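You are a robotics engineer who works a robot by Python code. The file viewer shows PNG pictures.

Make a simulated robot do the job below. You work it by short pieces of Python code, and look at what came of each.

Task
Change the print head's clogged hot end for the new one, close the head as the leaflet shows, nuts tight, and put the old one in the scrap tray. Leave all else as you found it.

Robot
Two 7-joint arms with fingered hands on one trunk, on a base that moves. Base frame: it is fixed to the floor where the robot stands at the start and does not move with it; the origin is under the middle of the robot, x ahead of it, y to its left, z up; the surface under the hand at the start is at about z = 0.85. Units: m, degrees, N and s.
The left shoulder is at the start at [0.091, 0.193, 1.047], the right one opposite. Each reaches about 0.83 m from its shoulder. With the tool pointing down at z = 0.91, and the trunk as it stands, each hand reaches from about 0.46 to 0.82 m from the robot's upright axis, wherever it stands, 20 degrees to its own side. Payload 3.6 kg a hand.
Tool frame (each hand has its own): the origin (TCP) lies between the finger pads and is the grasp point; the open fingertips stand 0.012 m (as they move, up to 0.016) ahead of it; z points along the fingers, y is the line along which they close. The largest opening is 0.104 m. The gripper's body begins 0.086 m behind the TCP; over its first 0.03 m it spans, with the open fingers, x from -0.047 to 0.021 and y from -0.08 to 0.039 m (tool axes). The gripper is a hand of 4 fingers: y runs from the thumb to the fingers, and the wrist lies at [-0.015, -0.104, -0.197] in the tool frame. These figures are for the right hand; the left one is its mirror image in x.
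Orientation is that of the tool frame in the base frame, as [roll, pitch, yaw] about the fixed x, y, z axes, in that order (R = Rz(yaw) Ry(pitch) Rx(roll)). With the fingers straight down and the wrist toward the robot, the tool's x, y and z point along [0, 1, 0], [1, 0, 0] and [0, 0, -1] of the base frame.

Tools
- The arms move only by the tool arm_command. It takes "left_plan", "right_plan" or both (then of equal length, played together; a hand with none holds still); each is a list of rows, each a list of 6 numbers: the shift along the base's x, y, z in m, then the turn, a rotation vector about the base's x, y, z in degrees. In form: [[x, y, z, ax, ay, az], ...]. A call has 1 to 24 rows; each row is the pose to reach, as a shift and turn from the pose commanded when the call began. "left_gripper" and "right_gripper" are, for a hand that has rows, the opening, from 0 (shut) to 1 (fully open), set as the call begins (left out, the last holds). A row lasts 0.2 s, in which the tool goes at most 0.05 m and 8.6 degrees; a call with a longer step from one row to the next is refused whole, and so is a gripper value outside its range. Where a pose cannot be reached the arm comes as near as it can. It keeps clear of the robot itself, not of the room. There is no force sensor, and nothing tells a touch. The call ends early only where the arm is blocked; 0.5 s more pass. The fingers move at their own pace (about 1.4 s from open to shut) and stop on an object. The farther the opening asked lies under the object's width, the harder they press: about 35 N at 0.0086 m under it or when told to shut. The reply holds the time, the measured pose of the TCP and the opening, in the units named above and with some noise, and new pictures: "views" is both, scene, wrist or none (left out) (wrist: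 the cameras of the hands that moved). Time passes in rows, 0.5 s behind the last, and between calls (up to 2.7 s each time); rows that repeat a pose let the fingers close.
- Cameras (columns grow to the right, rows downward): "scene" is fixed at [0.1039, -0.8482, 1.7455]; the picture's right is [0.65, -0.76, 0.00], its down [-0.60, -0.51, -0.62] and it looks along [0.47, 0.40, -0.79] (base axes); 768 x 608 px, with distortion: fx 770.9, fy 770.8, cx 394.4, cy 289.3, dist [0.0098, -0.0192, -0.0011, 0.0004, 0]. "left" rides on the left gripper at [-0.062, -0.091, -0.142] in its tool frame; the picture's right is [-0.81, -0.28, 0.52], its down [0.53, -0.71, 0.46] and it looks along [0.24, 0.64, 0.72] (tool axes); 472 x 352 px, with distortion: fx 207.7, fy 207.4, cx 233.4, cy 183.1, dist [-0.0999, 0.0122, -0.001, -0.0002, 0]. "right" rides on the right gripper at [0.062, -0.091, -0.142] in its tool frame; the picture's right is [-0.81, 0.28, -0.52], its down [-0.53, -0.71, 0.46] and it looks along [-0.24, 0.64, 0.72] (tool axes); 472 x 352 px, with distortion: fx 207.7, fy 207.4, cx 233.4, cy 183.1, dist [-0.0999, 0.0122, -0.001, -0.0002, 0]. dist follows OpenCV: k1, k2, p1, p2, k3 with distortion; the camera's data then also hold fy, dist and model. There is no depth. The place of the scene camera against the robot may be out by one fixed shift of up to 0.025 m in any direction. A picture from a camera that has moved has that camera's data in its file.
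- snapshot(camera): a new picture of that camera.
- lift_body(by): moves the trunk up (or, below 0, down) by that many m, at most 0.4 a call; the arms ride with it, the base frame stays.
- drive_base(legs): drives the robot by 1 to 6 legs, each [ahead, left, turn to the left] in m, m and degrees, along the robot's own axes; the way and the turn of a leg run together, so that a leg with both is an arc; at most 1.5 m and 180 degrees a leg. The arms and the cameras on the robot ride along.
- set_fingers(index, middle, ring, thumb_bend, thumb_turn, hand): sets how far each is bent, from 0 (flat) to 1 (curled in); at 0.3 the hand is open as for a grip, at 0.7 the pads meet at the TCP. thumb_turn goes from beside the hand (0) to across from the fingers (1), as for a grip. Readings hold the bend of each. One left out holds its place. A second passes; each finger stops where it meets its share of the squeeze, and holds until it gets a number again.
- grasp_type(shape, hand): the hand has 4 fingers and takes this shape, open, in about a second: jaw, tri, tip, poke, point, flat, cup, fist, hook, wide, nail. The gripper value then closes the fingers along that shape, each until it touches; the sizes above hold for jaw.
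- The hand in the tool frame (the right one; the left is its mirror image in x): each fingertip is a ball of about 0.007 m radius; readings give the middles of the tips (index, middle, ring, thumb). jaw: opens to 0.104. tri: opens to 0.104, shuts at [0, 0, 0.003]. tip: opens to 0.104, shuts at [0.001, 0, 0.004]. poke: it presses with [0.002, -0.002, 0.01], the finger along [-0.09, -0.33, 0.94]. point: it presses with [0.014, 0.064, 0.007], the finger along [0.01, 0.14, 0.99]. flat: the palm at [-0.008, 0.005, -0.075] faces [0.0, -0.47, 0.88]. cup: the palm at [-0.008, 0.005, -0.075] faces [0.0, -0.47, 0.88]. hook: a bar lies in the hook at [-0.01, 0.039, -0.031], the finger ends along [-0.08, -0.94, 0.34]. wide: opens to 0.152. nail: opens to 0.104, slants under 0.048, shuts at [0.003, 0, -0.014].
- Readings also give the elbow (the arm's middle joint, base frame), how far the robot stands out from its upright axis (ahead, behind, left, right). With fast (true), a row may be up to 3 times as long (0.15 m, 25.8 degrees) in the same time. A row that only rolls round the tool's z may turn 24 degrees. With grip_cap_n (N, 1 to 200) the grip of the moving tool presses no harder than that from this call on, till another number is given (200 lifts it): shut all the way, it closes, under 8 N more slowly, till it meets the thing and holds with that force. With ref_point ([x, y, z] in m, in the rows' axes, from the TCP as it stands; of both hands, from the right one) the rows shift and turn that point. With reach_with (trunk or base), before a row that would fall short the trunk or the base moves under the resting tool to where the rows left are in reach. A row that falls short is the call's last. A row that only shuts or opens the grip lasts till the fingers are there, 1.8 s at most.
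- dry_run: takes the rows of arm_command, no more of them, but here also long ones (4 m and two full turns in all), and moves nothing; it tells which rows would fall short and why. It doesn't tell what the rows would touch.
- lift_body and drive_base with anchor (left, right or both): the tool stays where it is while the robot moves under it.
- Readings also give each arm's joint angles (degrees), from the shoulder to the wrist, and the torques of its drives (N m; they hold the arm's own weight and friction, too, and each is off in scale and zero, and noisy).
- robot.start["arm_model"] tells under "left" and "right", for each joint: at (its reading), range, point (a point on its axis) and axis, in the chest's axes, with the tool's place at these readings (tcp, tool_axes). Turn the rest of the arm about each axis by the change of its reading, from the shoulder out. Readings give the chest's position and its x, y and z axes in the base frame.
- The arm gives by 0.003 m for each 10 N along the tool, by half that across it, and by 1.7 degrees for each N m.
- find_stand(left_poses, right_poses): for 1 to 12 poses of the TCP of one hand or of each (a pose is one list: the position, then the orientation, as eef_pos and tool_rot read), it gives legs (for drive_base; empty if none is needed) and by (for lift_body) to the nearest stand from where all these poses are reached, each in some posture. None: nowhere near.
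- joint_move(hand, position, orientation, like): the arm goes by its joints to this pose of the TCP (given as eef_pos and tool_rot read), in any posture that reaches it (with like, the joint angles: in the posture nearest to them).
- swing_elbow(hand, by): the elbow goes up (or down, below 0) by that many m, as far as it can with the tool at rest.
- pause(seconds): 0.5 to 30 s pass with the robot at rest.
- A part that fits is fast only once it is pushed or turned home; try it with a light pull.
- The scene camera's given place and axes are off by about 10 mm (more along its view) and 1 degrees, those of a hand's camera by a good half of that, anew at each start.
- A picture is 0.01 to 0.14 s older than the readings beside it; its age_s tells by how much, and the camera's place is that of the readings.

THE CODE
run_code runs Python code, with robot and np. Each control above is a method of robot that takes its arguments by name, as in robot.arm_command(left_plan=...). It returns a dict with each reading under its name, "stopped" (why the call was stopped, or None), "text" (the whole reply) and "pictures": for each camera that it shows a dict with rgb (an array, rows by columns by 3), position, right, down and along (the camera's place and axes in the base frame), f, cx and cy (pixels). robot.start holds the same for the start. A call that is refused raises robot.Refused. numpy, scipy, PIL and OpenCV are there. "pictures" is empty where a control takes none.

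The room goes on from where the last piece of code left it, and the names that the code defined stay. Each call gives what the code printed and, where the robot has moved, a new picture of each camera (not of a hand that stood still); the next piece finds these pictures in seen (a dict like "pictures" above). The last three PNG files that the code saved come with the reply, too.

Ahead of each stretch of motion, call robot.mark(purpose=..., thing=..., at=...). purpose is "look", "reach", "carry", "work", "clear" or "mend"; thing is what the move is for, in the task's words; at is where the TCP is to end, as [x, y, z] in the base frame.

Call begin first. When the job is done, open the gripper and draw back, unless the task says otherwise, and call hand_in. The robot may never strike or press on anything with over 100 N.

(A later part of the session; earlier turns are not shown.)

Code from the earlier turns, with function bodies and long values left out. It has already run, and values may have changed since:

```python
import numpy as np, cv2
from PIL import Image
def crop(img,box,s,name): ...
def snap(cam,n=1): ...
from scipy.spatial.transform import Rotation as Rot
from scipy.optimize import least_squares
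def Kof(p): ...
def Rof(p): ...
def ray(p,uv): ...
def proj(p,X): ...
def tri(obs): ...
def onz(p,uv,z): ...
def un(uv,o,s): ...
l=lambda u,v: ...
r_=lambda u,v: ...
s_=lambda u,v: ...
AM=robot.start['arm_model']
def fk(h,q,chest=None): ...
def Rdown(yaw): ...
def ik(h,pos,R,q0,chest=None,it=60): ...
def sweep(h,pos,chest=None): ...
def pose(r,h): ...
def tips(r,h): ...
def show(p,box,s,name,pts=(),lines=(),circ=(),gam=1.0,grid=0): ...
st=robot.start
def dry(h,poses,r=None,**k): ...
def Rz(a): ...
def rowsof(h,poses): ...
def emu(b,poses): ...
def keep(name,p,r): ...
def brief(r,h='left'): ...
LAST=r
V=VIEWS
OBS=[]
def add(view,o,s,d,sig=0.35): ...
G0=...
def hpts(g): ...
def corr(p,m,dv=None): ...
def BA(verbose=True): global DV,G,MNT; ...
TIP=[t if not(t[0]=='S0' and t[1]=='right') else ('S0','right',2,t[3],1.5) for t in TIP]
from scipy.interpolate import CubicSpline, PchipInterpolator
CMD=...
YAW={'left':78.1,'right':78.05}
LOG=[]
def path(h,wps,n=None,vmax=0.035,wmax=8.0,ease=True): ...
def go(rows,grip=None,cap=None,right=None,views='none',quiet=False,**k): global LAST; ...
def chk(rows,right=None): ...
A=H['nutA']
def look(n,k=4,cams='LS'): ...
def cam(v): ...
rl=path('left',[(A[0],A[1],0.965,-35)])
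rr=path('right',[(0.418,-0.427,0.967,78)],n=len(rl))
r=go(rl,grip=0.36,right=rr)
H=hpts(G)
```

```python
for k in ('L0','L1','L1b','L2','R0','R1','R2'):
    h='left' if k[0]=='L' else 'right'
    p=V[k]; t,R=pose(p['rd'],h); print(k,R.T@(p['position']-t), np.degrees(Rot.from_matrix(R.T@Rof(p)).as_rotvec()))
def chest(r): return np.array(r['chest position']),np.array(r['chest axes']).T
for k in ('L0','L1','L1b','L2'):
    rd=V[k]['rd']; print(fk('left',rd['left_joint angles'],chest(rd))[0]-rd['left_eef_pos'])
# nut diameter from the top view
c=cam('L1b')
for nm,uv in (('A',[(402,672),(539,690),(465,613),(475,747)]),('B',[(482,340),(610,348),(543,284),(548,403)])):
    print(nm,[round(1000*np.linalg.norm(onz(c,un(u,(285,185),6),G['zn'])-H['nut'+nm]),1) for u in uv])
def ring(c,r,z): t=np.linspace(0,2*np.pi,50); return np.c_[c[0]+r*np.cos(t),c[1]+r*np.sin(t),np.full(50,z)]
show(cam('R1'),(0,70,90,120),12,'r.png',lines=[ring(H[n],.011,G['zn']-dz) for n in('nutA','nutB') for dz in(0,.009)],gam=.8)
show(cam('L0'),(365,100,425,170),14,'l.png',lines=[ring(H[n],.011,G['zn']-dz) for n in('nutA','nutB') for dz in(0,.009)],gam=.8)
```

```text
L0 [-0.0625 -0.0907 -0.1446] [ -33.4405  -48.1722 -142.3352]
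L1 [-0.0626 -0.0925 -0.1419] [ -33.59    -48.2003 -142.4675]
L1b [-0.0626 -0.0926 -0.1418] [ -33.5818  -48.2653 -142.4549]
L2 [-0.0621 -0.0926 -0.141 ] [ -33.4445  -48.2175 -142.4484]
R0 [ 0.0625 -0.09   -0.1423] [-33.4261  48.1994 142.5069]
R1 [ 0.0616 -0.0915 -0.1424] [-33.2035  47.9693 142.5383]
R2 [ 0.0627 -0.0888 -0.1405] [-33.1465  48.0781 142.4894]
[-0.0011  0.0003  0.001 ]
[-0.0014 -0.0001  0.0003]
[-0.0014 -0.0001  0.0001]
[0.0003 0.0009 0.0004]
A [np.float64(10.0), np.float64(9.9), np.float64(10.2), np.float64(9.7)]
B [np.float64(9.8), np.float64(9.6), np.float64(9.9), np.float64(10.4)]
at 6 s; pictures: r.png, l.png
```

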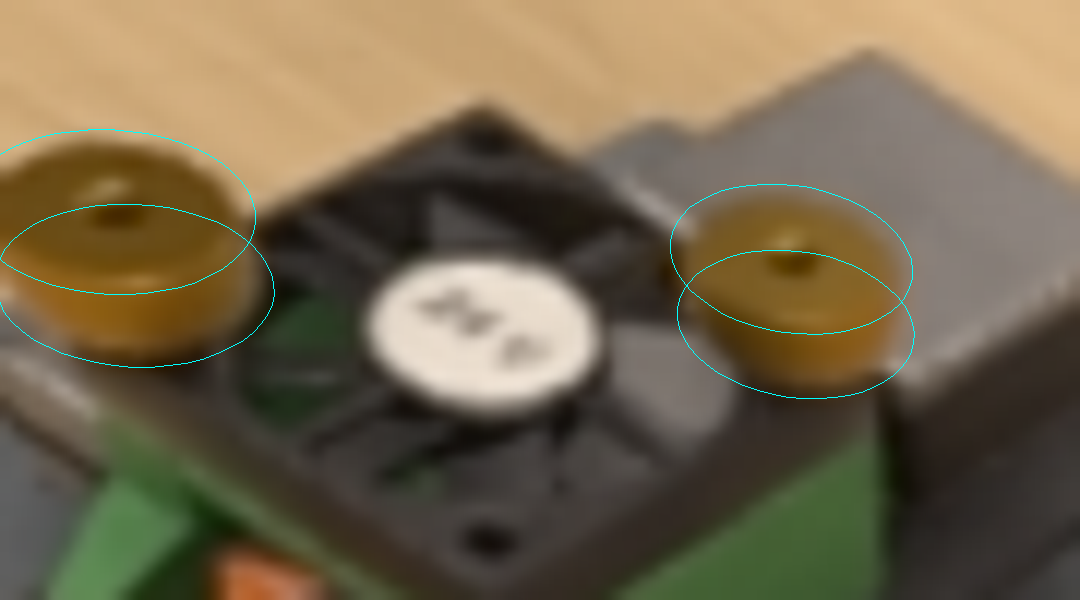

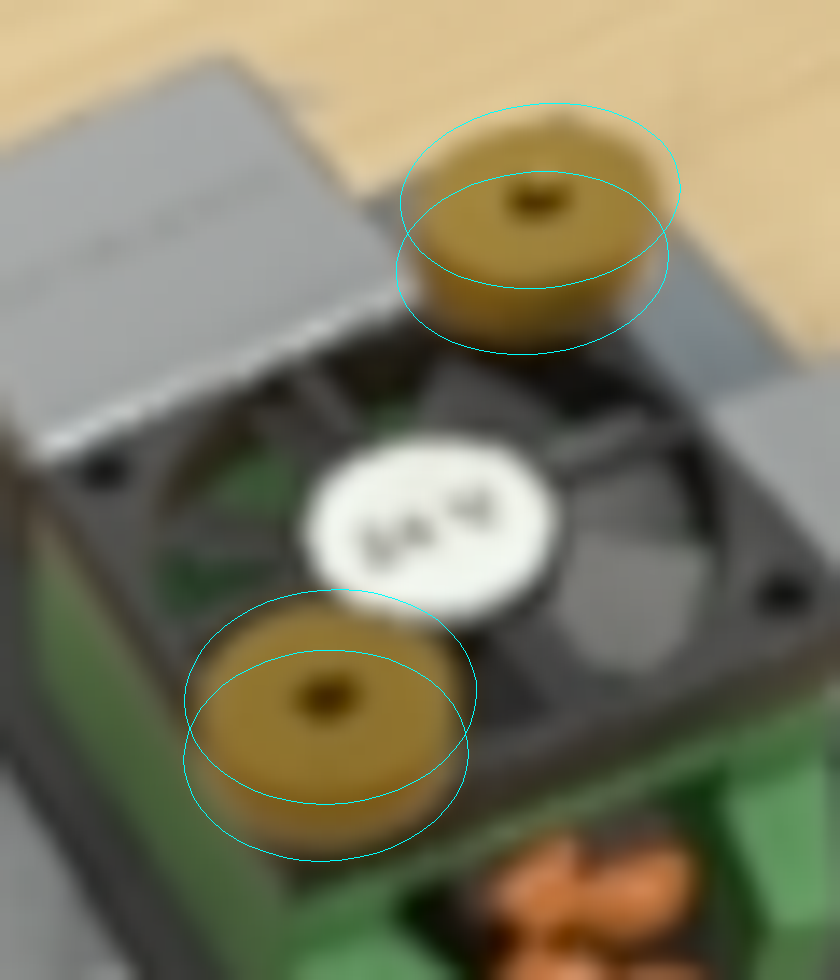

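```python
def nutc(r,show_=True):
    T=np.array(r['left_fingertips'])[[0,1,3]]
    s=least_squares(lambda x:np.linalg.norm(T[:,:2]-x[:2],axis=1)-x[2],[0,0,.017]).x
    p,R=pose(r,'left'); w=p+R@np.array([s[0],s[1],T[:,2].mean()])
    if show_: print('  circle tool',(s*1000).round(1),'world',w)
    return s,w
tx,ty=A[0]+.001,A[1]+.0003
r=go([(tx,ty,.948,-35),(tx,ty,.936,-35),(tx,ty,.9318,-35)])
r=go([(tx,ty,.9318,-35)],grip=0,cap=12); nutc(r)
look('3',cams='S')
show(cam('S3'),(160,110,260,210),9,'s.png',circ=[(x,.007) for x in tips(LAST,'left')[[0,1,3]]],gam=.8)
```

```text
stopped None t 7.1 left [0.5882, -0.0143, 0.9321] [-179.9, -0.5, -35.1] w 0.0385 q [107.4, 38.6, -48.0, 98.2, 111.0, -99.9, -50.4]
  tips [[-0.0075, 0.025, 0.004], [0.0092, 0.0263, 0.0035], [0.0249, -0.0066, -0.0554], [-0.0007, -0.0256, 0.0031]] bend [0.56, 0.56, 0.95, 0.55, 1.0] tq [14.1, 1.73, 4.76, 0.77, 0.2, 0.15, 0.06] elbow [0.5203, 0.272, 0.9834] chest [0.1823, -0.0345, 1.0582]
  err mm [-1.  -0.5  0.3] deg [-0.21 -0.47 -0.1 ]
stopped None t 8.6 left [0.5873, -0.0149, 0.934] [179.9, -0.2, -35.2] w 0.0141 q [107.5, 38.5, -48.0, 97.9, 111.2, -100.1, -50.3]
  tips [[-0.0094, 0.014, 0.0044], [0.0085, 0.0119, 0.0041], [0.0249, -0.0066, -0.0554], [-0.0004, -0.0158, 0.003]] bend [0.64, 0.66, 0.95, 0.63, 1.0] tq [14.27, 1.75, 4.04, 0.52, -0.09, -0.15, 0.08] elbow [0.522, 0.2704, 0.9857] chest [0.1822, -0.0348, 1.0582]
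  err mm [-1.9 -1.1  2.2] deg [-0.2  -0.11 -0.2 ]
  circle tool [-2.  -0.  15.9] world [ 0.5857 -0.0138  0.9302]
at 9 s; pictures: scene, left, s.png
```

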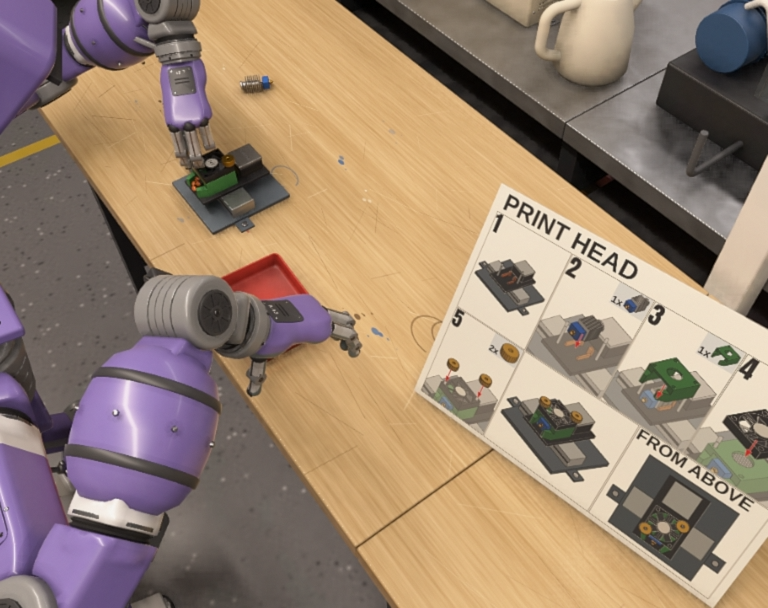

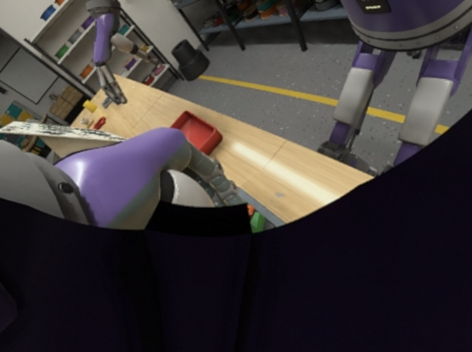

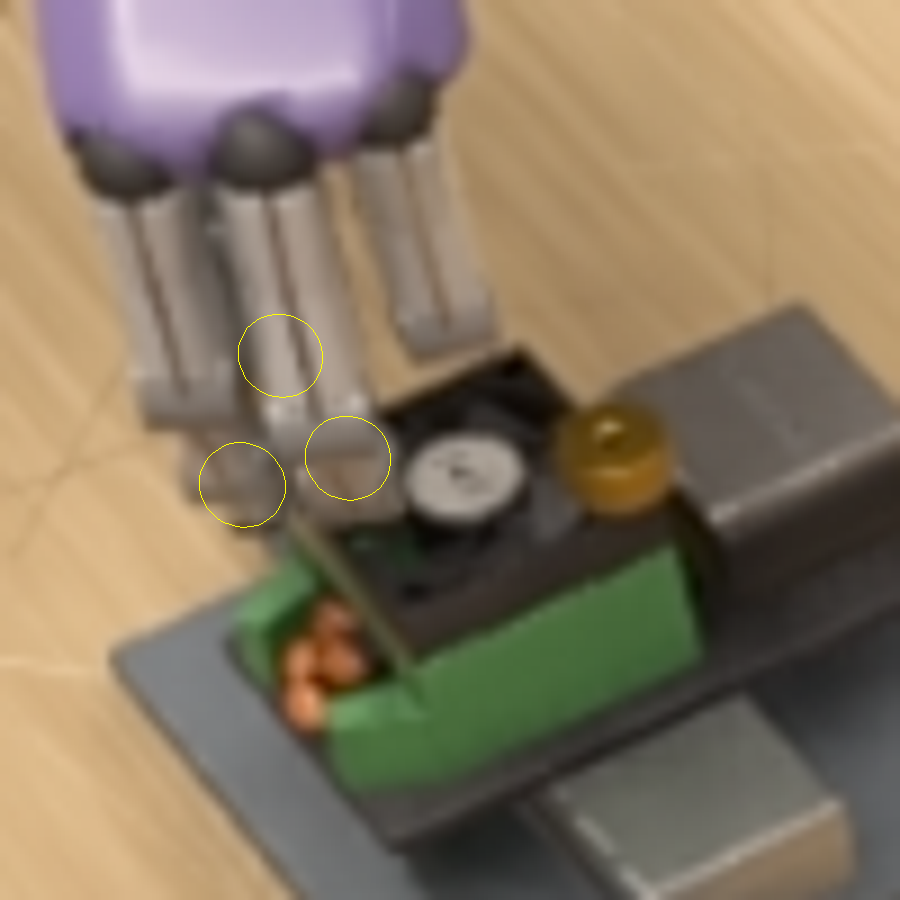

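```python
for row,rd in LOG[-3:]: print(fk('left',rd['left_joint angles'],chest(rd))[0],rd['left_eef_pos'])
CA=np.array([0.5860,-0.0139]); OFF=np.array([0.0012,0.0005])
def turnrows(C,off,y0,y1,z0,z1,step=13.):
    n=int(np.ceil(abs(y1-y0)/step))+1; w=np.ones(n); w[0]=.5; w[-1]=.5; u=np.cumsum(w)/w.sum(); out=[]
    for t in u:
        y=y0+(y1-y0)*t; d=Rdown(y)@np.array([off[0],off[1],0]); out.append((C[0]-d[0],C[1]-d[1],z0+(z1-z0)*t,y))
    return out
rows=turnrows(CA+OFF,(-.0018,0),-35,170,.9322,.9332)
print(len(rows),chk(rows))
robot.mark(purpose='work',thing='front nut: unscrew',at=[float(CA[0]),float(CA[1]),0.933])
try:
    r=go(rows,grip=0,cap=35)
except robot.Refused as e:
    print('refused',e)
nutc(LAST)
look('4')
show(cam('L4'),(160,130,350,320),6,'l.png',pts=list(H.values()),circ=[(x,.007) for x in tips(LAST,'left')[[0,1,3]]],gam=.8)
```

```text
[ 0.5866 -0.0139  0.966 ] [0.5863, -0.0148, 0.9656]
[ 0.5873 -0.0139  0.9331] [0.5882, -0.0143, 0.9321]
[ 0.5873 -0.014   0.9338] [0.5873, -0.0149, 0.934]
17 ['left hand would fall short: row 15, 16, 17 (row 15: joint 6, 7 at its end (1 is at the shoulder); short by 0.002 m and 45.0 degrees; another posture of the arm reaches the last pose; with reach_with the robot looks for a place from which the rows are in reach)']
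stopped None t 12.4 left [0.5855, -0.0098, 0.9357] [179.5, 0.1, 170.4] w 0.0012 q [157.7, 18.1, -112.7, 103.5, 109.9, -110.0, 167.1]
  tips [[-0.0089, 0.0045, 0.0027], [0.0083, 0.0078, 0.002], [0.0262, -0.0039, -0.0651], [0.0081, 0.0064, -0.0042]] bend [0.71, 0.7, 1.0, 0.75, 1.0] tq [12.88, -2.42, 6.24, -2.78, 0.11, 2.2, 0.0] elbow [0.507, 0.1631, 1.2035] chest [0.1821, -0.0342, 1.0589]
  err mm [0.1 3.3 2.5] deg [ 0.48 -0.18  0.4 ]
  circle tool [-0.7  8.4  9. ] world [ 0.5876 -0.0017  0.9356]
at 12 s; pictures: scene, left, l.png
```

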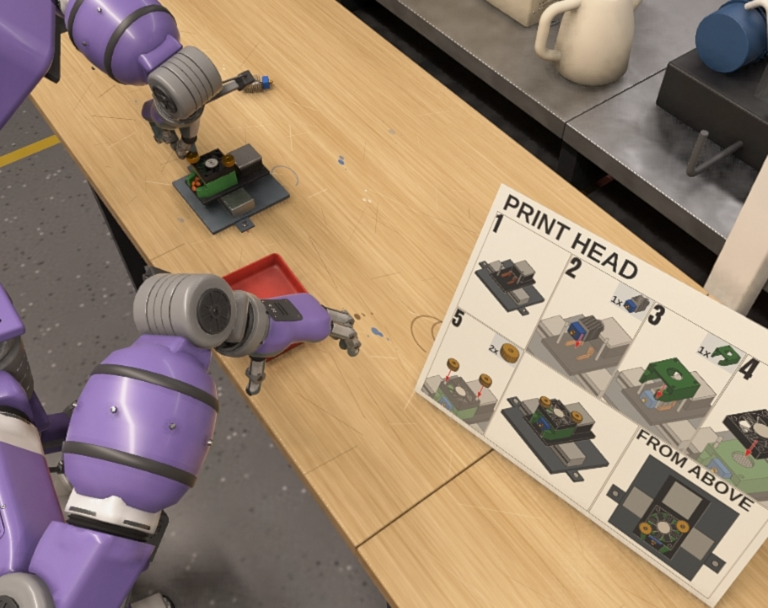

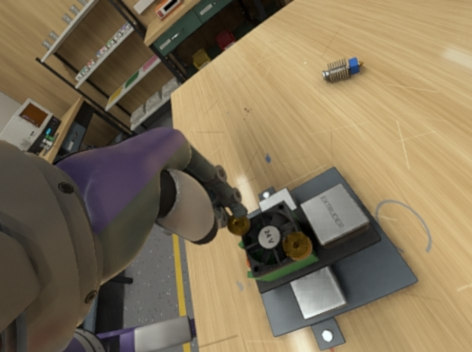

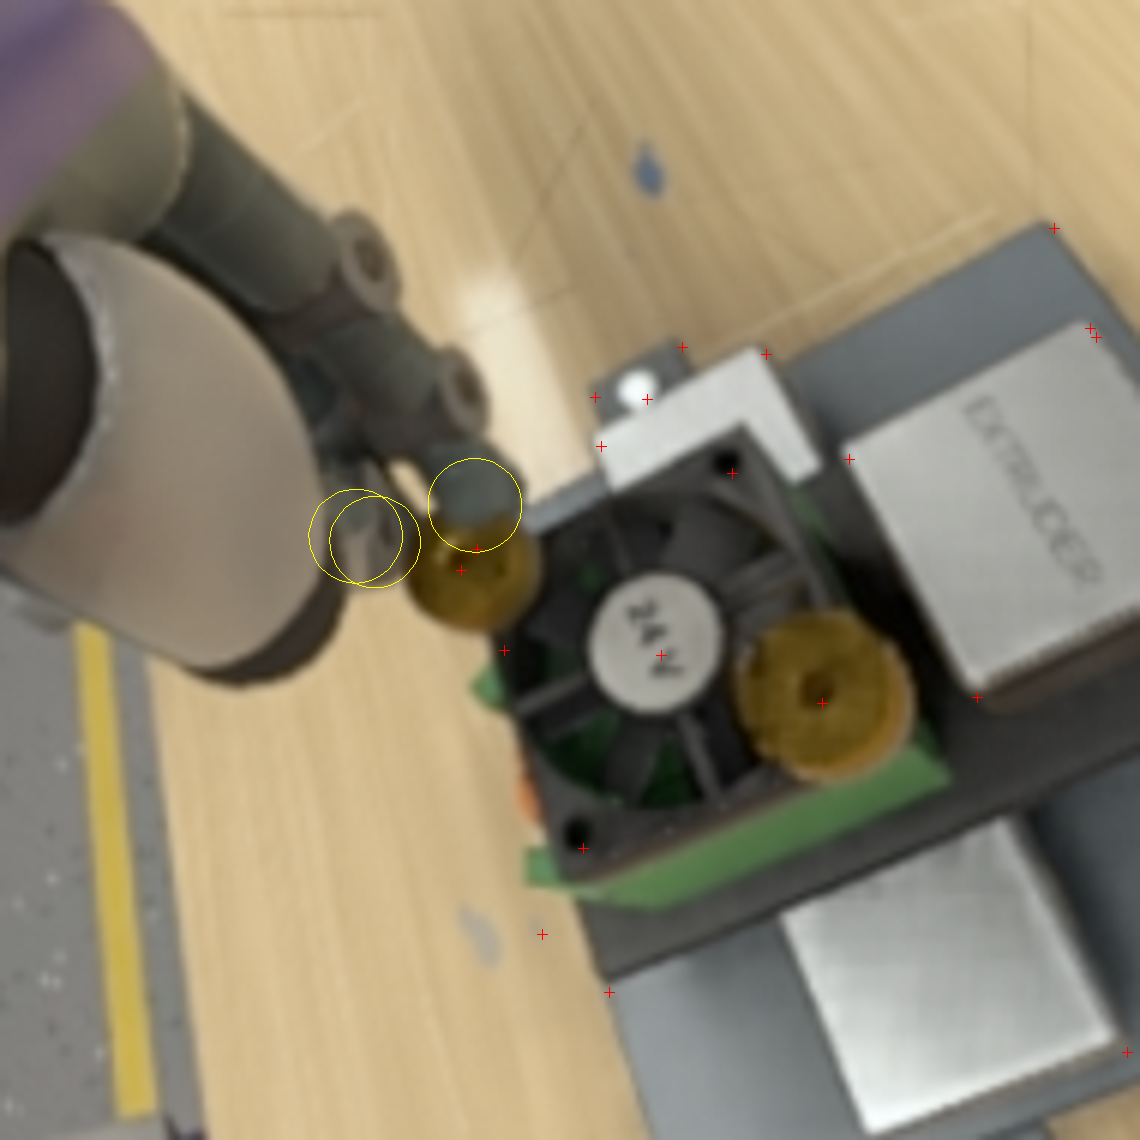

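```python
show(V['L4'],(260,160,440,352),6,'l.png',gam=.8)
show(V['L4'],(205,180,275,250),14,'l2.png',gam=.6)
show(cam('S4'),(160,110,260,210),9,'s.png',circ=[(x,.007) for x in tips(LAST,'left')[[0,1,3]]],gam=.8)
```

```text
at 12 s; pictures: l.png, l2.png, s.png
```

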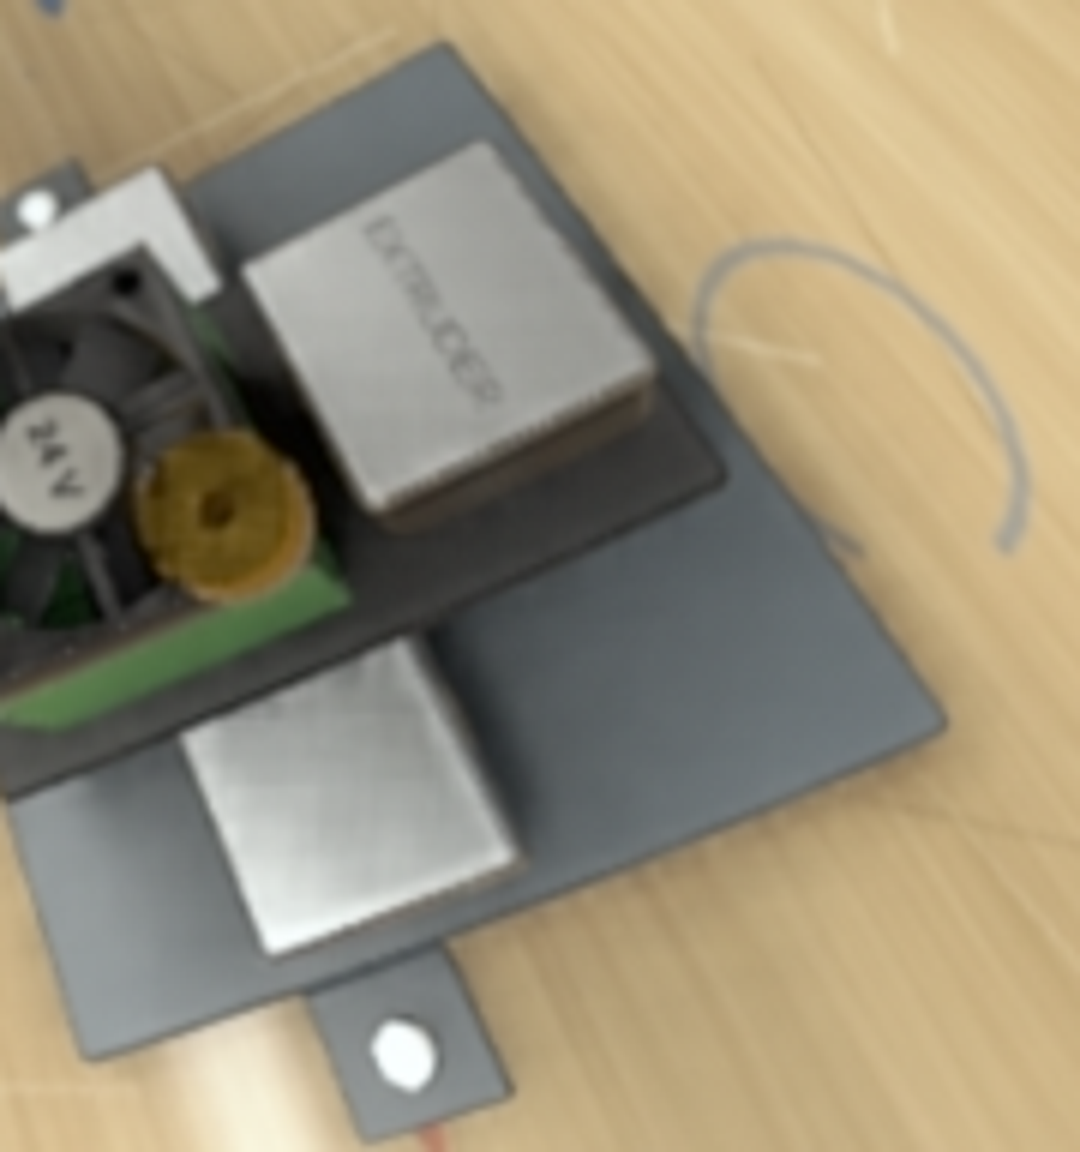

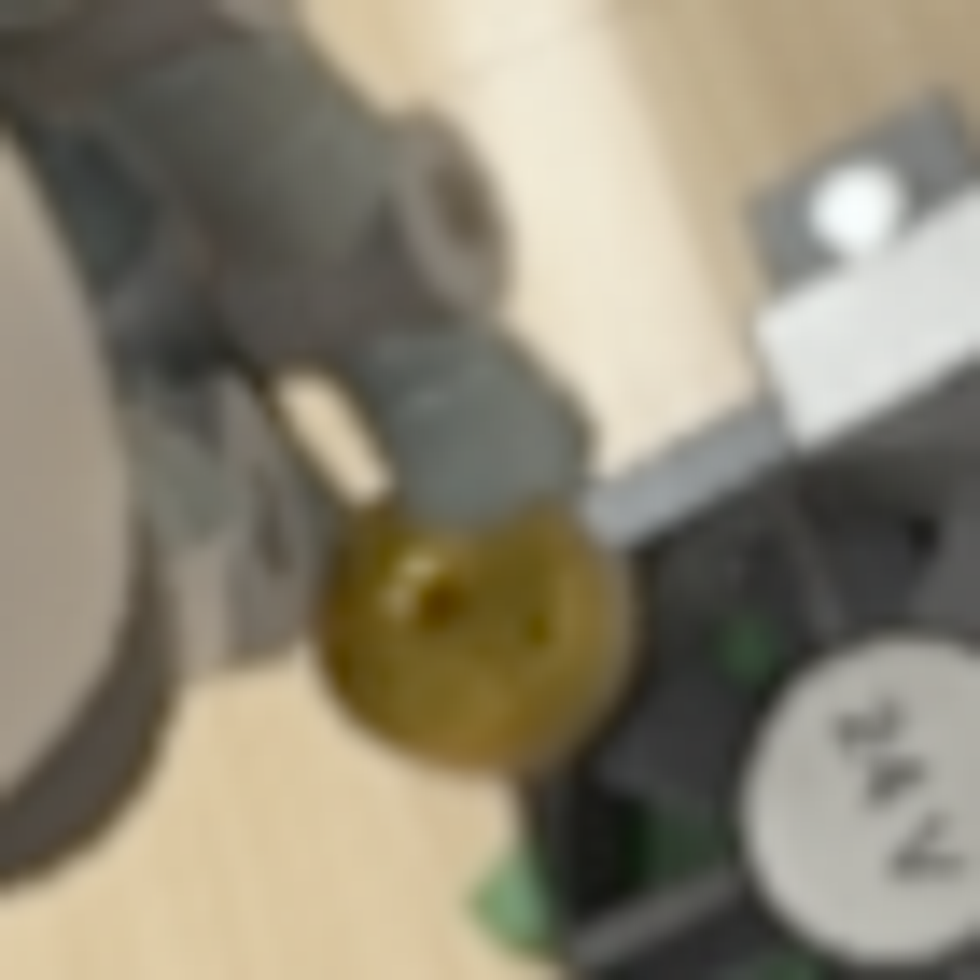

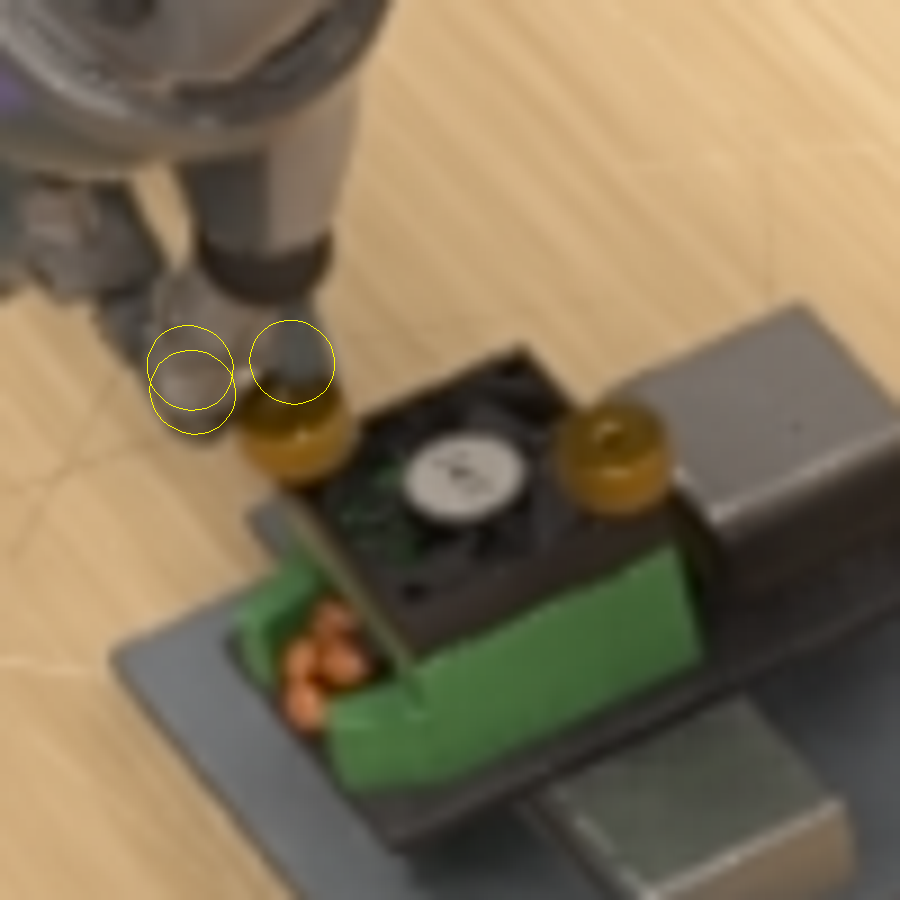

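```python
add('L4',(160,130),6,dict(nutB=(817,687),fanc=(656,643),hFR=(577,834),hRL=(726,461),scL=(636,389),pRL=(1044,218),rRL=(757,345),rFL=(594,436),tRL=(672,337),tFL=(588,388),mFL=(840,445),mFR=(976,689),mRL=(1083,319),cFR=(606,981)))
add('L4',(260,160),6,dict(rFR=(272,956),rRR=(516,857),mRR=(655,364),cRR=(727,481),pRR=(947,718),pFR=(88,1063),scR=(404,1054),tFR=(366,1143),tRR=(513,1090)))
add('S2',(140,80),6,dict(pFL=(190,616)))
BA(); H=hpts(G)
c=cam('L4'); print('nutA hole on zn',onz(c,un((436,598),(205,180),14),G['zn']))
print(tri([(c,un((436,598),(205,180),14)),(cam('S0'),un((192,570),(160,60),6))]))
show(c,(205,180,325,270),9,'l2.png',gam=.6,lines=[ring(H[n],.010,G['zn']-dz) for n in('nutA','nutB') for dz in(0,.009)],circ=[(x,.007) for x in tips(LAST,'left')[[0,1,3]]])
a=show(cam('S0'),(180,140,240,180),14,None,gam=.7,lines=[ring(H[n],.010,G['zn']-dz) for n in('nutA','nutB') for dz in(0,.009)])
b=show(cam('S4'),(180,140,240,180),14,None,gam=.7,lines=[ring(H[n],.010,G['zn']-dz) for n in('nutA','nutB') for dz in(0,.009)])
def stack(ims,name,hor=False):
    Image.fromarray(np.concatenate([np.asarray(i) for i in ims],1 if hor else 0)).save(name)
stack([a,b],'s.png')
print(tips(LAST,'left'))
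```

```text
{'x': 0.6033, 'y': -0.0373, 'psi': -0.2124, 's': 0.02, 'zn': 0.9328, 'zf': 0.92, 'zl': 0.9198, 'up1': -0.0493, 'up2': 0.0888, 'wp': 0.069, 'zp': 0.8542, 'us': -0.0005, 'ws': 0.0818, 'zs': 0.8544, 'um1': 0.035, 'um2': 0.0745, 'wm': 0.0201, 'zm': 0.9064, 'uc1': -0.039, 'uc2': 0.0783, 'wc': 0.0312, 'zc': 0.8802, 'ur1': -0.0086, 'ur2': 0.0285, 'wr': 0.0637, 'zr': 0.8749, 'ut1': -0.0117, 'ut2': 0.0112, 'wt': 0.0912, 'zt': 0.8509, 'z0': 0.8489, 'rx': 0.5806, 'ry': -0.1285, 'bx': 0.5402, 'by': -0.0351}
psi -12.171497775685827 sd xy,zn 0.0006519889860731904 0.0005494191092702527 0.0009640389183323526
rms 0.7769390207233847 tips [ 0.2 -0.5  0.7 -0.   0.8 -0.3 -0.1  0.2 -0.4  0.9  0.2  1.3  0.1  0.2  0.4 -0.8  0.4 -0.3]
S [-2.2502  1.4237 31.427 ] [ 0.6493 -0.2275 -0.0385]
L [-1.2077  0.5075 -5.7436] [-0.3311  0.6496  0.4107]
R [ 1.784   4.5679 12.666 ] [0.2263 0.0104 0.0093]
L0 [-0.2812  0.2452  0.0922] [0.0624 0.0351 0.0877]
L1b [ 0.596  -0.61    0.5905] [-0.0312 -0.0753 -0.0566]
L4 [-0.2886 -0.4852 -0.5258] [-0.1078 -0.0321 -0.0567]
R0 [-0.0668 -0.8748  0.1045] [-0.0218  0.0167 -0.0795]
R1 [ 0.2643  0.5475 -0.3447] [ 0.0194 -0.0369  0.0895]
A [ 0.5879 -0.0136  0.9328] B [ 0.6186 -0.0611  0.9328]
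nutA hole on zn [ 0.5882 -0.0135  0.9328]
(array([ 0.588, -0.013,  0.932]), [np.float64(0.0), np.float64(0.0)])
[[ 0.595  -0.0068  0.9331]
 [ 0.5786 -0.0007  0.9338]
 [ 0.5588 -0.0098  1.0007]
 [ 0.5786 -0.0022  0.9399]]
at 12 s; pictures: l2.png, s.png
```

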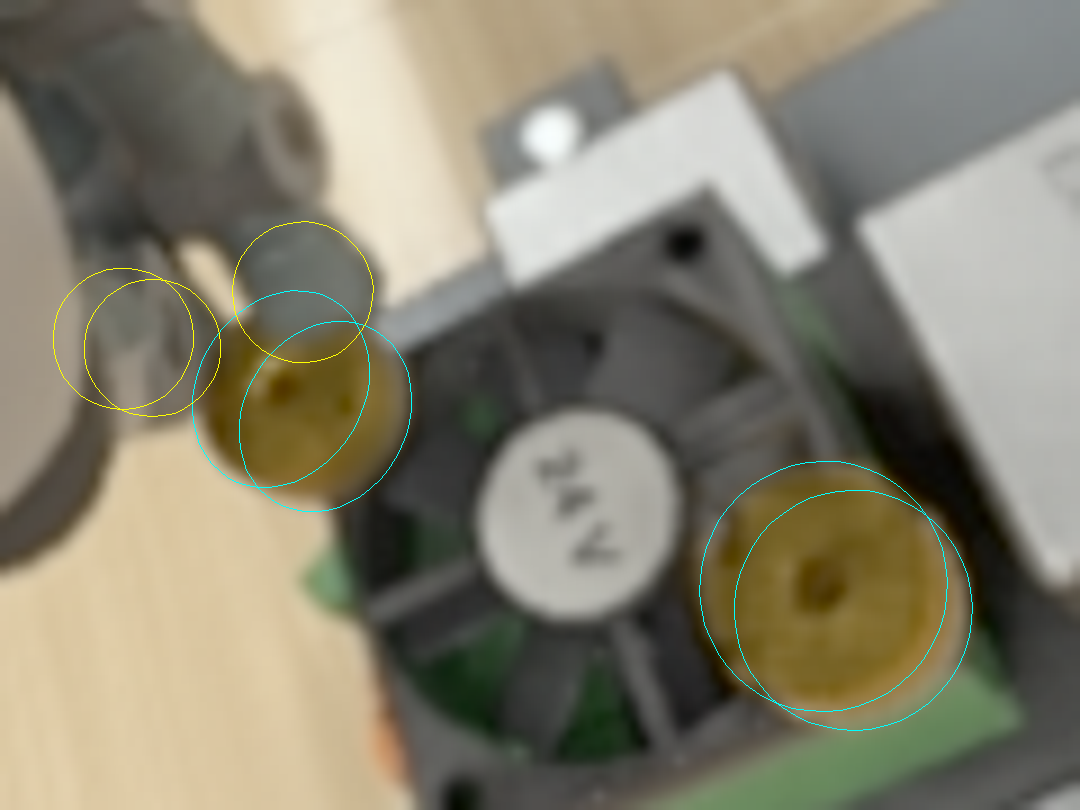

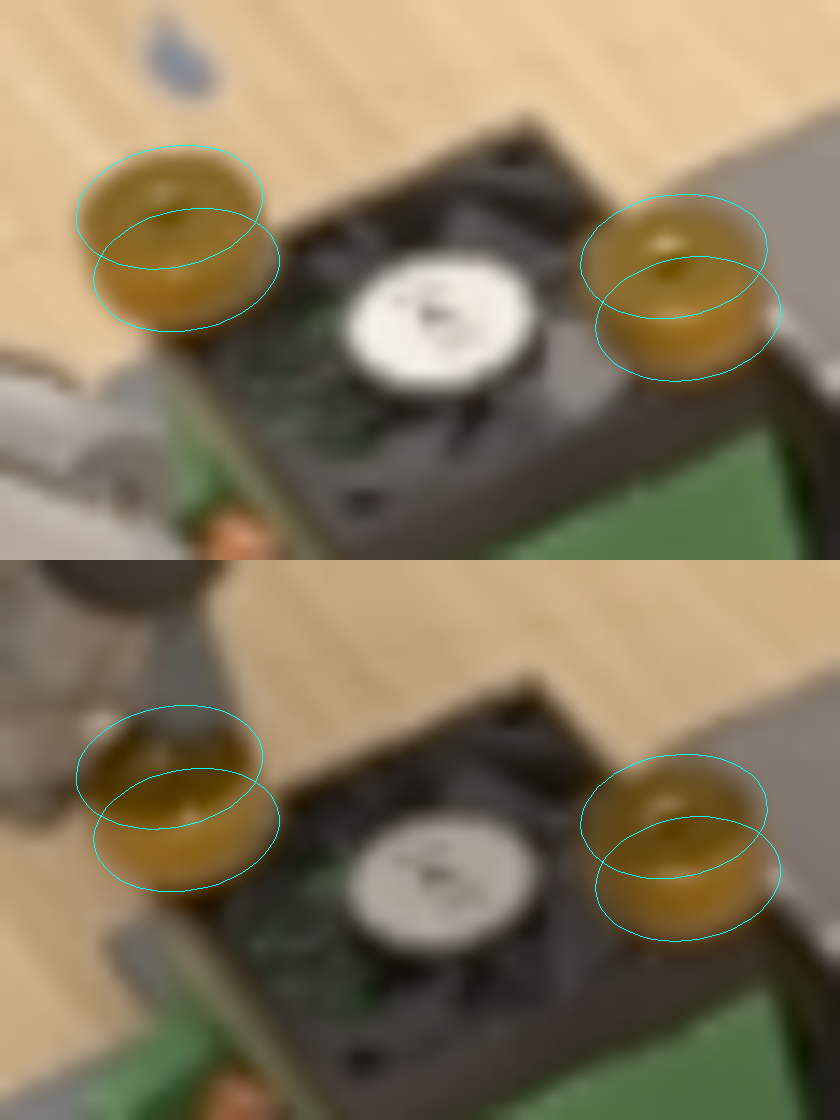

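```python
def camclear(h,q,ch):
    p,R,pts,axs=fk(h,q,ch); c=p+R@np.array([-.0625,-.0915,-.142]); e=pts[3]; w=pts[5]; d=(e-w)/np.linalg.norm(e-w); v=c-w; t=np.clip(v@d,0,.3)
    return np.linalg.norm(v-t*d),e[2]
def ikn(h,pos,R,q0,ch,it=25):
    rg=np.array(AM[h]['range']); mid=rg.mean(1); hw=(rg[:,1]-rg[:,0])/2; q,e=ik(h,pos,R,q0,ch)
    for i in range(it):
        p,Rc,pts,axs=fk(h,q,ch); J=np.vstack([np.cross(axs,p-pts).T,0.2*axs.T]); n=np.linalg.svd(J)[2][-1]
        g=((q-mid)/hw)**3/hw; q2,e2=ik(h,pos,R,q-n*np.clip(800*(n@g),-3,3),ch)
        if e2<=max(e,3e-4): q,e=q2,e2
    return q,e
ch0=chest(LAST); q00=LOG[1][1]['left_joint angles']
for dz,unb in((0,0),(.12,0),(.12,15),(.2,15),(.2,30)):
    ca=ch0[1]@Rot.from_euler('y',-unb,degrees=True).as_matrix(); cp=ch0[0]+[0,0,dz]+Rz(-12)@np.array([-.005*unb,0,0]); ch=(cp,ca); q=q00; print('dz',dz,unb)
    for y in(-35,-12,20,60,100,130,160):
        q,e=ikn('left',np.array([.588,-.014,.93]),Rdown(y),q,ch); print('  ',y,q.round(0),round(e,4),np.round(camclear('left',q,ch),3))
print([np.round(camclear('left',rd['left_joint angles'],chest(rd)),3) for rd in (st,LOG[0][1],LOG[1][1],LAST)])
```

```text
dz 0 0
   -35 [113.  42. -58.  98. 116. -94. -53.] 0.0002 [0.048 1.01 ]
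   -12 [112.  49. -57. 108. 108. -83. -31.] 0.0 [0.076 1.01 ]
   20 [112.  54. -58. 122.  90. -76.   8.] 0.0 [0.096 1.016]
   60 [120.  51. -66. 132.  68. -89.  60.] 0.0 [0.096 1.039]
   100 [ 136.   39.  -84.  130.   69. -107.  107.] 0.0001 [0.096 1.099]
   130 [ 147.   29.  -98.  120.   84. -112.  138.] 0.0001 [0.096 1.151]
   160 [ 153.   21. -106.  107.  101. -113.  161.] 0.0 [0.096 1.177]
dz 0.12 0
   -35 [ 99.  44. -61.  99. 105. -86. -62.] 0.0001 [0.057 1.071]
   -12 [ 96.  50. -60. 110.  97. -73. -38.] 0.0 [0.08  1.073]
   20 [ 94.  56. -61. 123.  75. -64.   4.] 0.0 [0.096 1.077]
   60 [ 96.  52. -67. 134.  46. -83.  58.] 0.0 [0.096 1.073]
   100 [ 110.   39.  -83.  132.   44. -109.  105.] 0.0 [0.096 1.102]
   130 [ 129.   28. -101.  122.   66. -111.  143.] 0.0001 [0.096 1.177]
   160 [ 135.   20. -109.  109.   87. -109.  168.] 0.0001 [0.096 1.21 ]
dz 0.12 15
   -35 [ 90.  34. -64.  77. 106. -89. -73.] 0.0001 [0.052 1.09 ]
   -12 [ 87.  42. -63.  90. 100. -75. -49.] 0.0 [0.073 1.084]
   20 [ 85.  48. -64. 106.  79. -63.  -6.] 0.0 [0.095 1.085]
   60 [ 86.  47. -69. 118.  49. -75.  50.] 0.0 [0.096 1.085]
   100 [  95.   36.  -80.  116.   42. -101.   94.] 0.0001 [0.096 1.103]
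   130 [ 109.   27.  -96.  106.   58. -108.  128.] 0.0002 [0.096 1.161]
   160 [ 117.   17. -107.   91.   80. -109.  153.] 0.0 [0.096 1.198]
dz 0.2 15
   -35 [ 82.  32. -64.  72. 101. -85. -80.] 0.0002 [0.06  1.131]
   -12 [ 78.  39. -62.  85.  94. -71. -55.] 0.0 [0.077 1.123]
   20 [ 73.  46. -63. 101.  72. -57. -11.] 0.0 [0.096 1.12 ]
   60 [ 70.  44. -64. 114.  37. -71.  46.] 0.0 [0.096 1.103]
   100 [  72.   33.  -67.  112.   22. -100.   85.] 0.0001 [0.096 1.088]
   130 [  87.   26.  -84.  101.   37. -111.  121.] 0.0001 [0.096 1.137]
   160 [ 101.   17. -100.   86.   65. -110.  152.] 0.0002 [0.096 1.196]
dz 0.2 30
   -35 [ 75.  14. -62.  33.  97. -91. -99.] 0.0001 [0.065 1.164]
   -12 [ 68.  26. -59.  58.  94. -76. -69.] 0.0001 [0.069 1.136]
   20 [ 63.  35. -61.  80.  77. -59. -25.] 0.0001 [0.093 1.123]
   60 [ 60.  36. -64.  95.  42. -65.  36.] 0.0001 [0.096 1.113]
   100 [ 61.  27. -66.  93.  24. -90.  78.] 0.0001 [0.096 1.104]
   130 [  65.   17.  -69.   82.   24. -106.  102.] 0.0001 [0.096 1.113]
   160 [  75.    9.  -79.   62.   40. -112.  129.] 0.0002 [0.096 1.152]
[array([0.096, 1.021]), array([0.042, 1.004]), array([0.043, 0.985]), array([0.096, 1.2  ])]
at 12 s; pictures: none, as the robot has not moved
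```

```python
def fkp(rd): return fk('left',rd['left_joint angles'],chest(rd))[0]
CA=np.array([0.5872,-0.0136])
c0=CA+[.0008,.0004]
r1=[(c0[0],c0[1],.938,168),(c0[0],c0[1],.942,160)]+[(c0[0],c0[1],.942,y) for y in (145,125,105,85,65,45,25,5,-15)]+[(c0[0],c0[1],z,y) for y,z in((-28,.940),(-37,.935),(-43,.930),(-45,.9275))]
print(chk(r1))
robot.mark(purpose='mend',thing='front nut: grip anew, lower',at=[float(CA[0]),float(CA[1]),0.9275])
try:
    r=go(r1,grip=0.34)
except robot.Refused as e: print('refused',e)
print(fkp(LAST))
```

```text
['left hand would fall short: row 11, 12, 13, 14, 15 (row 11: joint 1, 7 at its end (1 is at the shoulder); short by 0.002 m and 147.0 degrees; another posture of the arm reaches the last pose; with reach_with the robot looks for a place from which the rows are in reach)']
refused row 12 steps farther than a row can; nothing moved
[ 0.5845 -0.0098  0.9348]
at 12 s; pictures: scene
```

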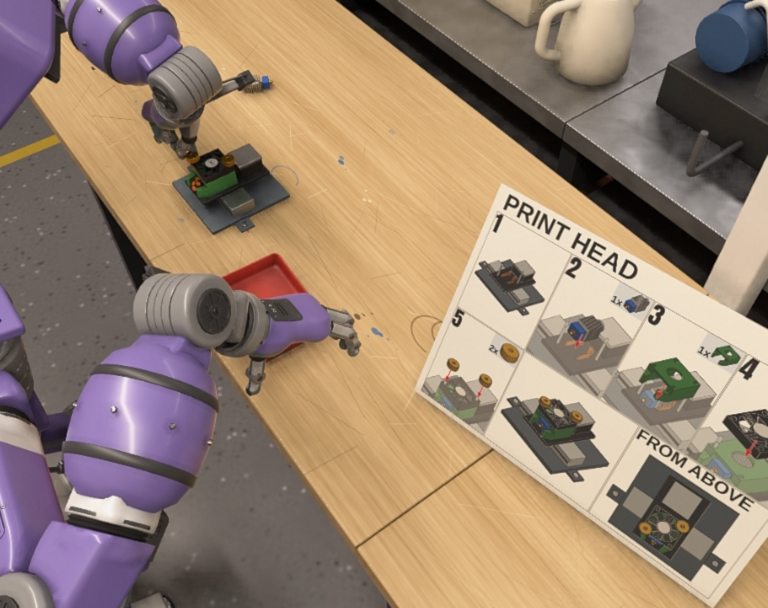

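```python
def rows4(h,rows):
    p0=CMD[h][0]; return [[float(w[0]-p0[0]),float(w[1]-p0[1]),float(w[2]-p0[2]),0.,0.,float(w[3]-YAW[h])] for w in rows]
def go(rows,grip=None,cap=None,right=None,views='none',quiet=False,**k):
    global LAST
    a=dict(k); a['left_plan']=rows4('left',rows)
    if right: a['right_plan']=rows4('right',right)
    if grip is not None: a['left_gripper']=float(grip)
    if cap is not None: a['grip_cap_n']=cap
    r=robot.arm_command(views=views,**a); LAST=r
    CMD['left']=(np.array(rows[-1][:3]),Rdown(rows[-1][3])); YAW['left']=rows[-1][3]
    if right: CMD['right']=(np.array(right[-1][:3]),Rdown(right[-1][3])); YAW['right']=right[-1][3]
    p,R=pose(r,'left'); e=p-CMD['left'][0]; er=np.degrees(Rot.from_matrix(R@CMD['left'][1].T).as_rotvec())
    LOG.append((rows[-1],{k:v for k,v in r.items() if k not in('pictures','text')}))
    if not quiet: brief(r); print('  err mm',(e*1000).round(1),'fk err',((fkp(r)-CMD['left'][0])*1000).round(1),'deg',er.round(2))
    if r['stopped'] or 'short' in r['text']: print('STOPPED',r['text'][:600]); raise RuntimeError('stopped')
    return r
def chk(rows,right=None):
    a={'left_plan':rows4('left',rows)}
    if right: a['right_plan']=rows4('right',right)
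    t=robot.dry_run(**a)['text']; return [x for x in t.split('\n') if 'fingertips' not in x]
def ok(rows,right=None):
    t=chk(rows,right)
    if t!=['every row is in reach']: raise RuntimeError(t)
r1=[(c0[0],c0[1],.938,168),(c0[0],c0[1],.941,160)]+[(c0[0],c0[1],.941,y) for y in (145,125,105,85,65,45,25,5,-13,-26)]+[(c0[0],c0[1],z,y) for y,z in((-34,.937),(-39,.931),(-40,.9275))]
ok(r1)
r=go(r1,grip=0.34)
```

```text
stopped None t 15.9 left [0.5871, -0.0162, 0.9312] [179.7, -0.5, -40.1] w 0.0369 q [132.1, 45.4, -83.7, 96.2, 129.7, -84.1, -65.3]
  tips [[-0.0082, 0.0252, 0.0048], [0.0094, 0.0231, 0.0025], [0.0247, -0.0068, -0.0551], [0.0005, -0.0258, 0.0028]] bend [0.56, 0.59, 0.95, 0.55, 1.0] tq [12.42, 0.22, 3.16, 0.11, -0.15, -0.5, 0.07] elbow [0.5156, 0.2961, 1.0753] chest [0.1832, -0.0362, 1.0549]
  err mm [-0.9 -3.   3.7] fk err [-0.8 -2.7  3.7] deg [-0.55 -0.19 -0.1 ]
at 16 s; pictures: scene, left
```

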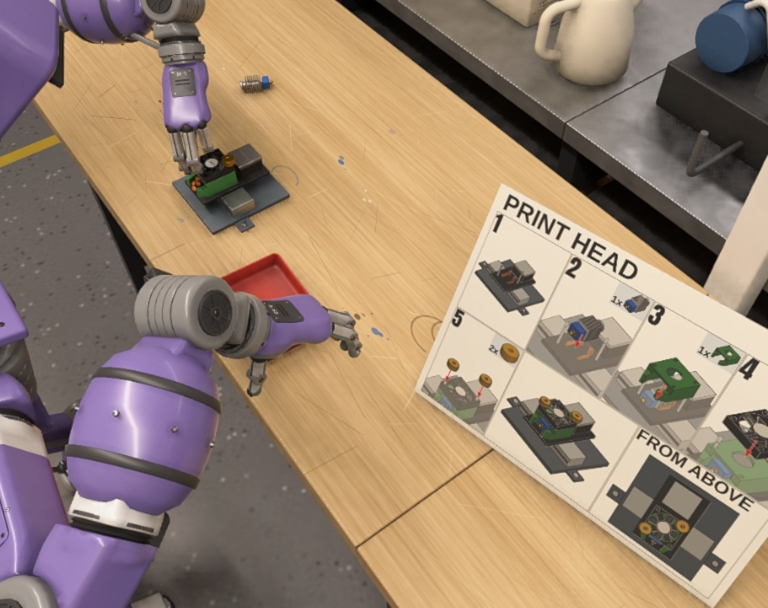

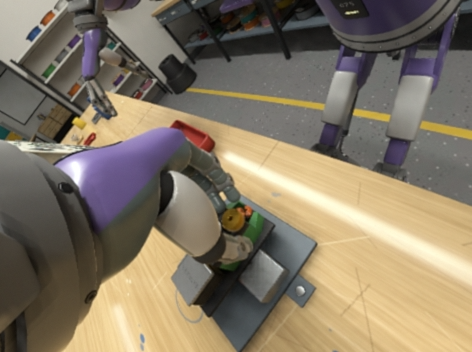

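```python
look('5')
show(cam('L5'),(180,170,330,320),7,'l.png',pts=list(H.values()),gam=.7,lines=[ring(H[n],.010,G['zn']-dz) for n in('nutA',) for dz in(0,.009)],circ=[(x,.007) for x in tips(LAST,'left')[[0,1,3]]])
show(cam('L5'),(195,180,275,260),12,'l2.png',gam=.6)
show(cam('S5'),(160,110,260,210),9,'s.png',circ=[(x,.007) for x in tips(LAST,'left')[[0,1,3]]],gam=.7)
print(tips(LAST,'left'))
```

```text
[[ 0.5646 -0.0302  0.9265]
 [ 0.5794 -0.0399  0.9289]
 [ 0.6102 -0.0264  0.9865]
 [ 0.6041  0.0032  0.9283]]
at 16 s; pictures: l.png, l2.png, s.png
```

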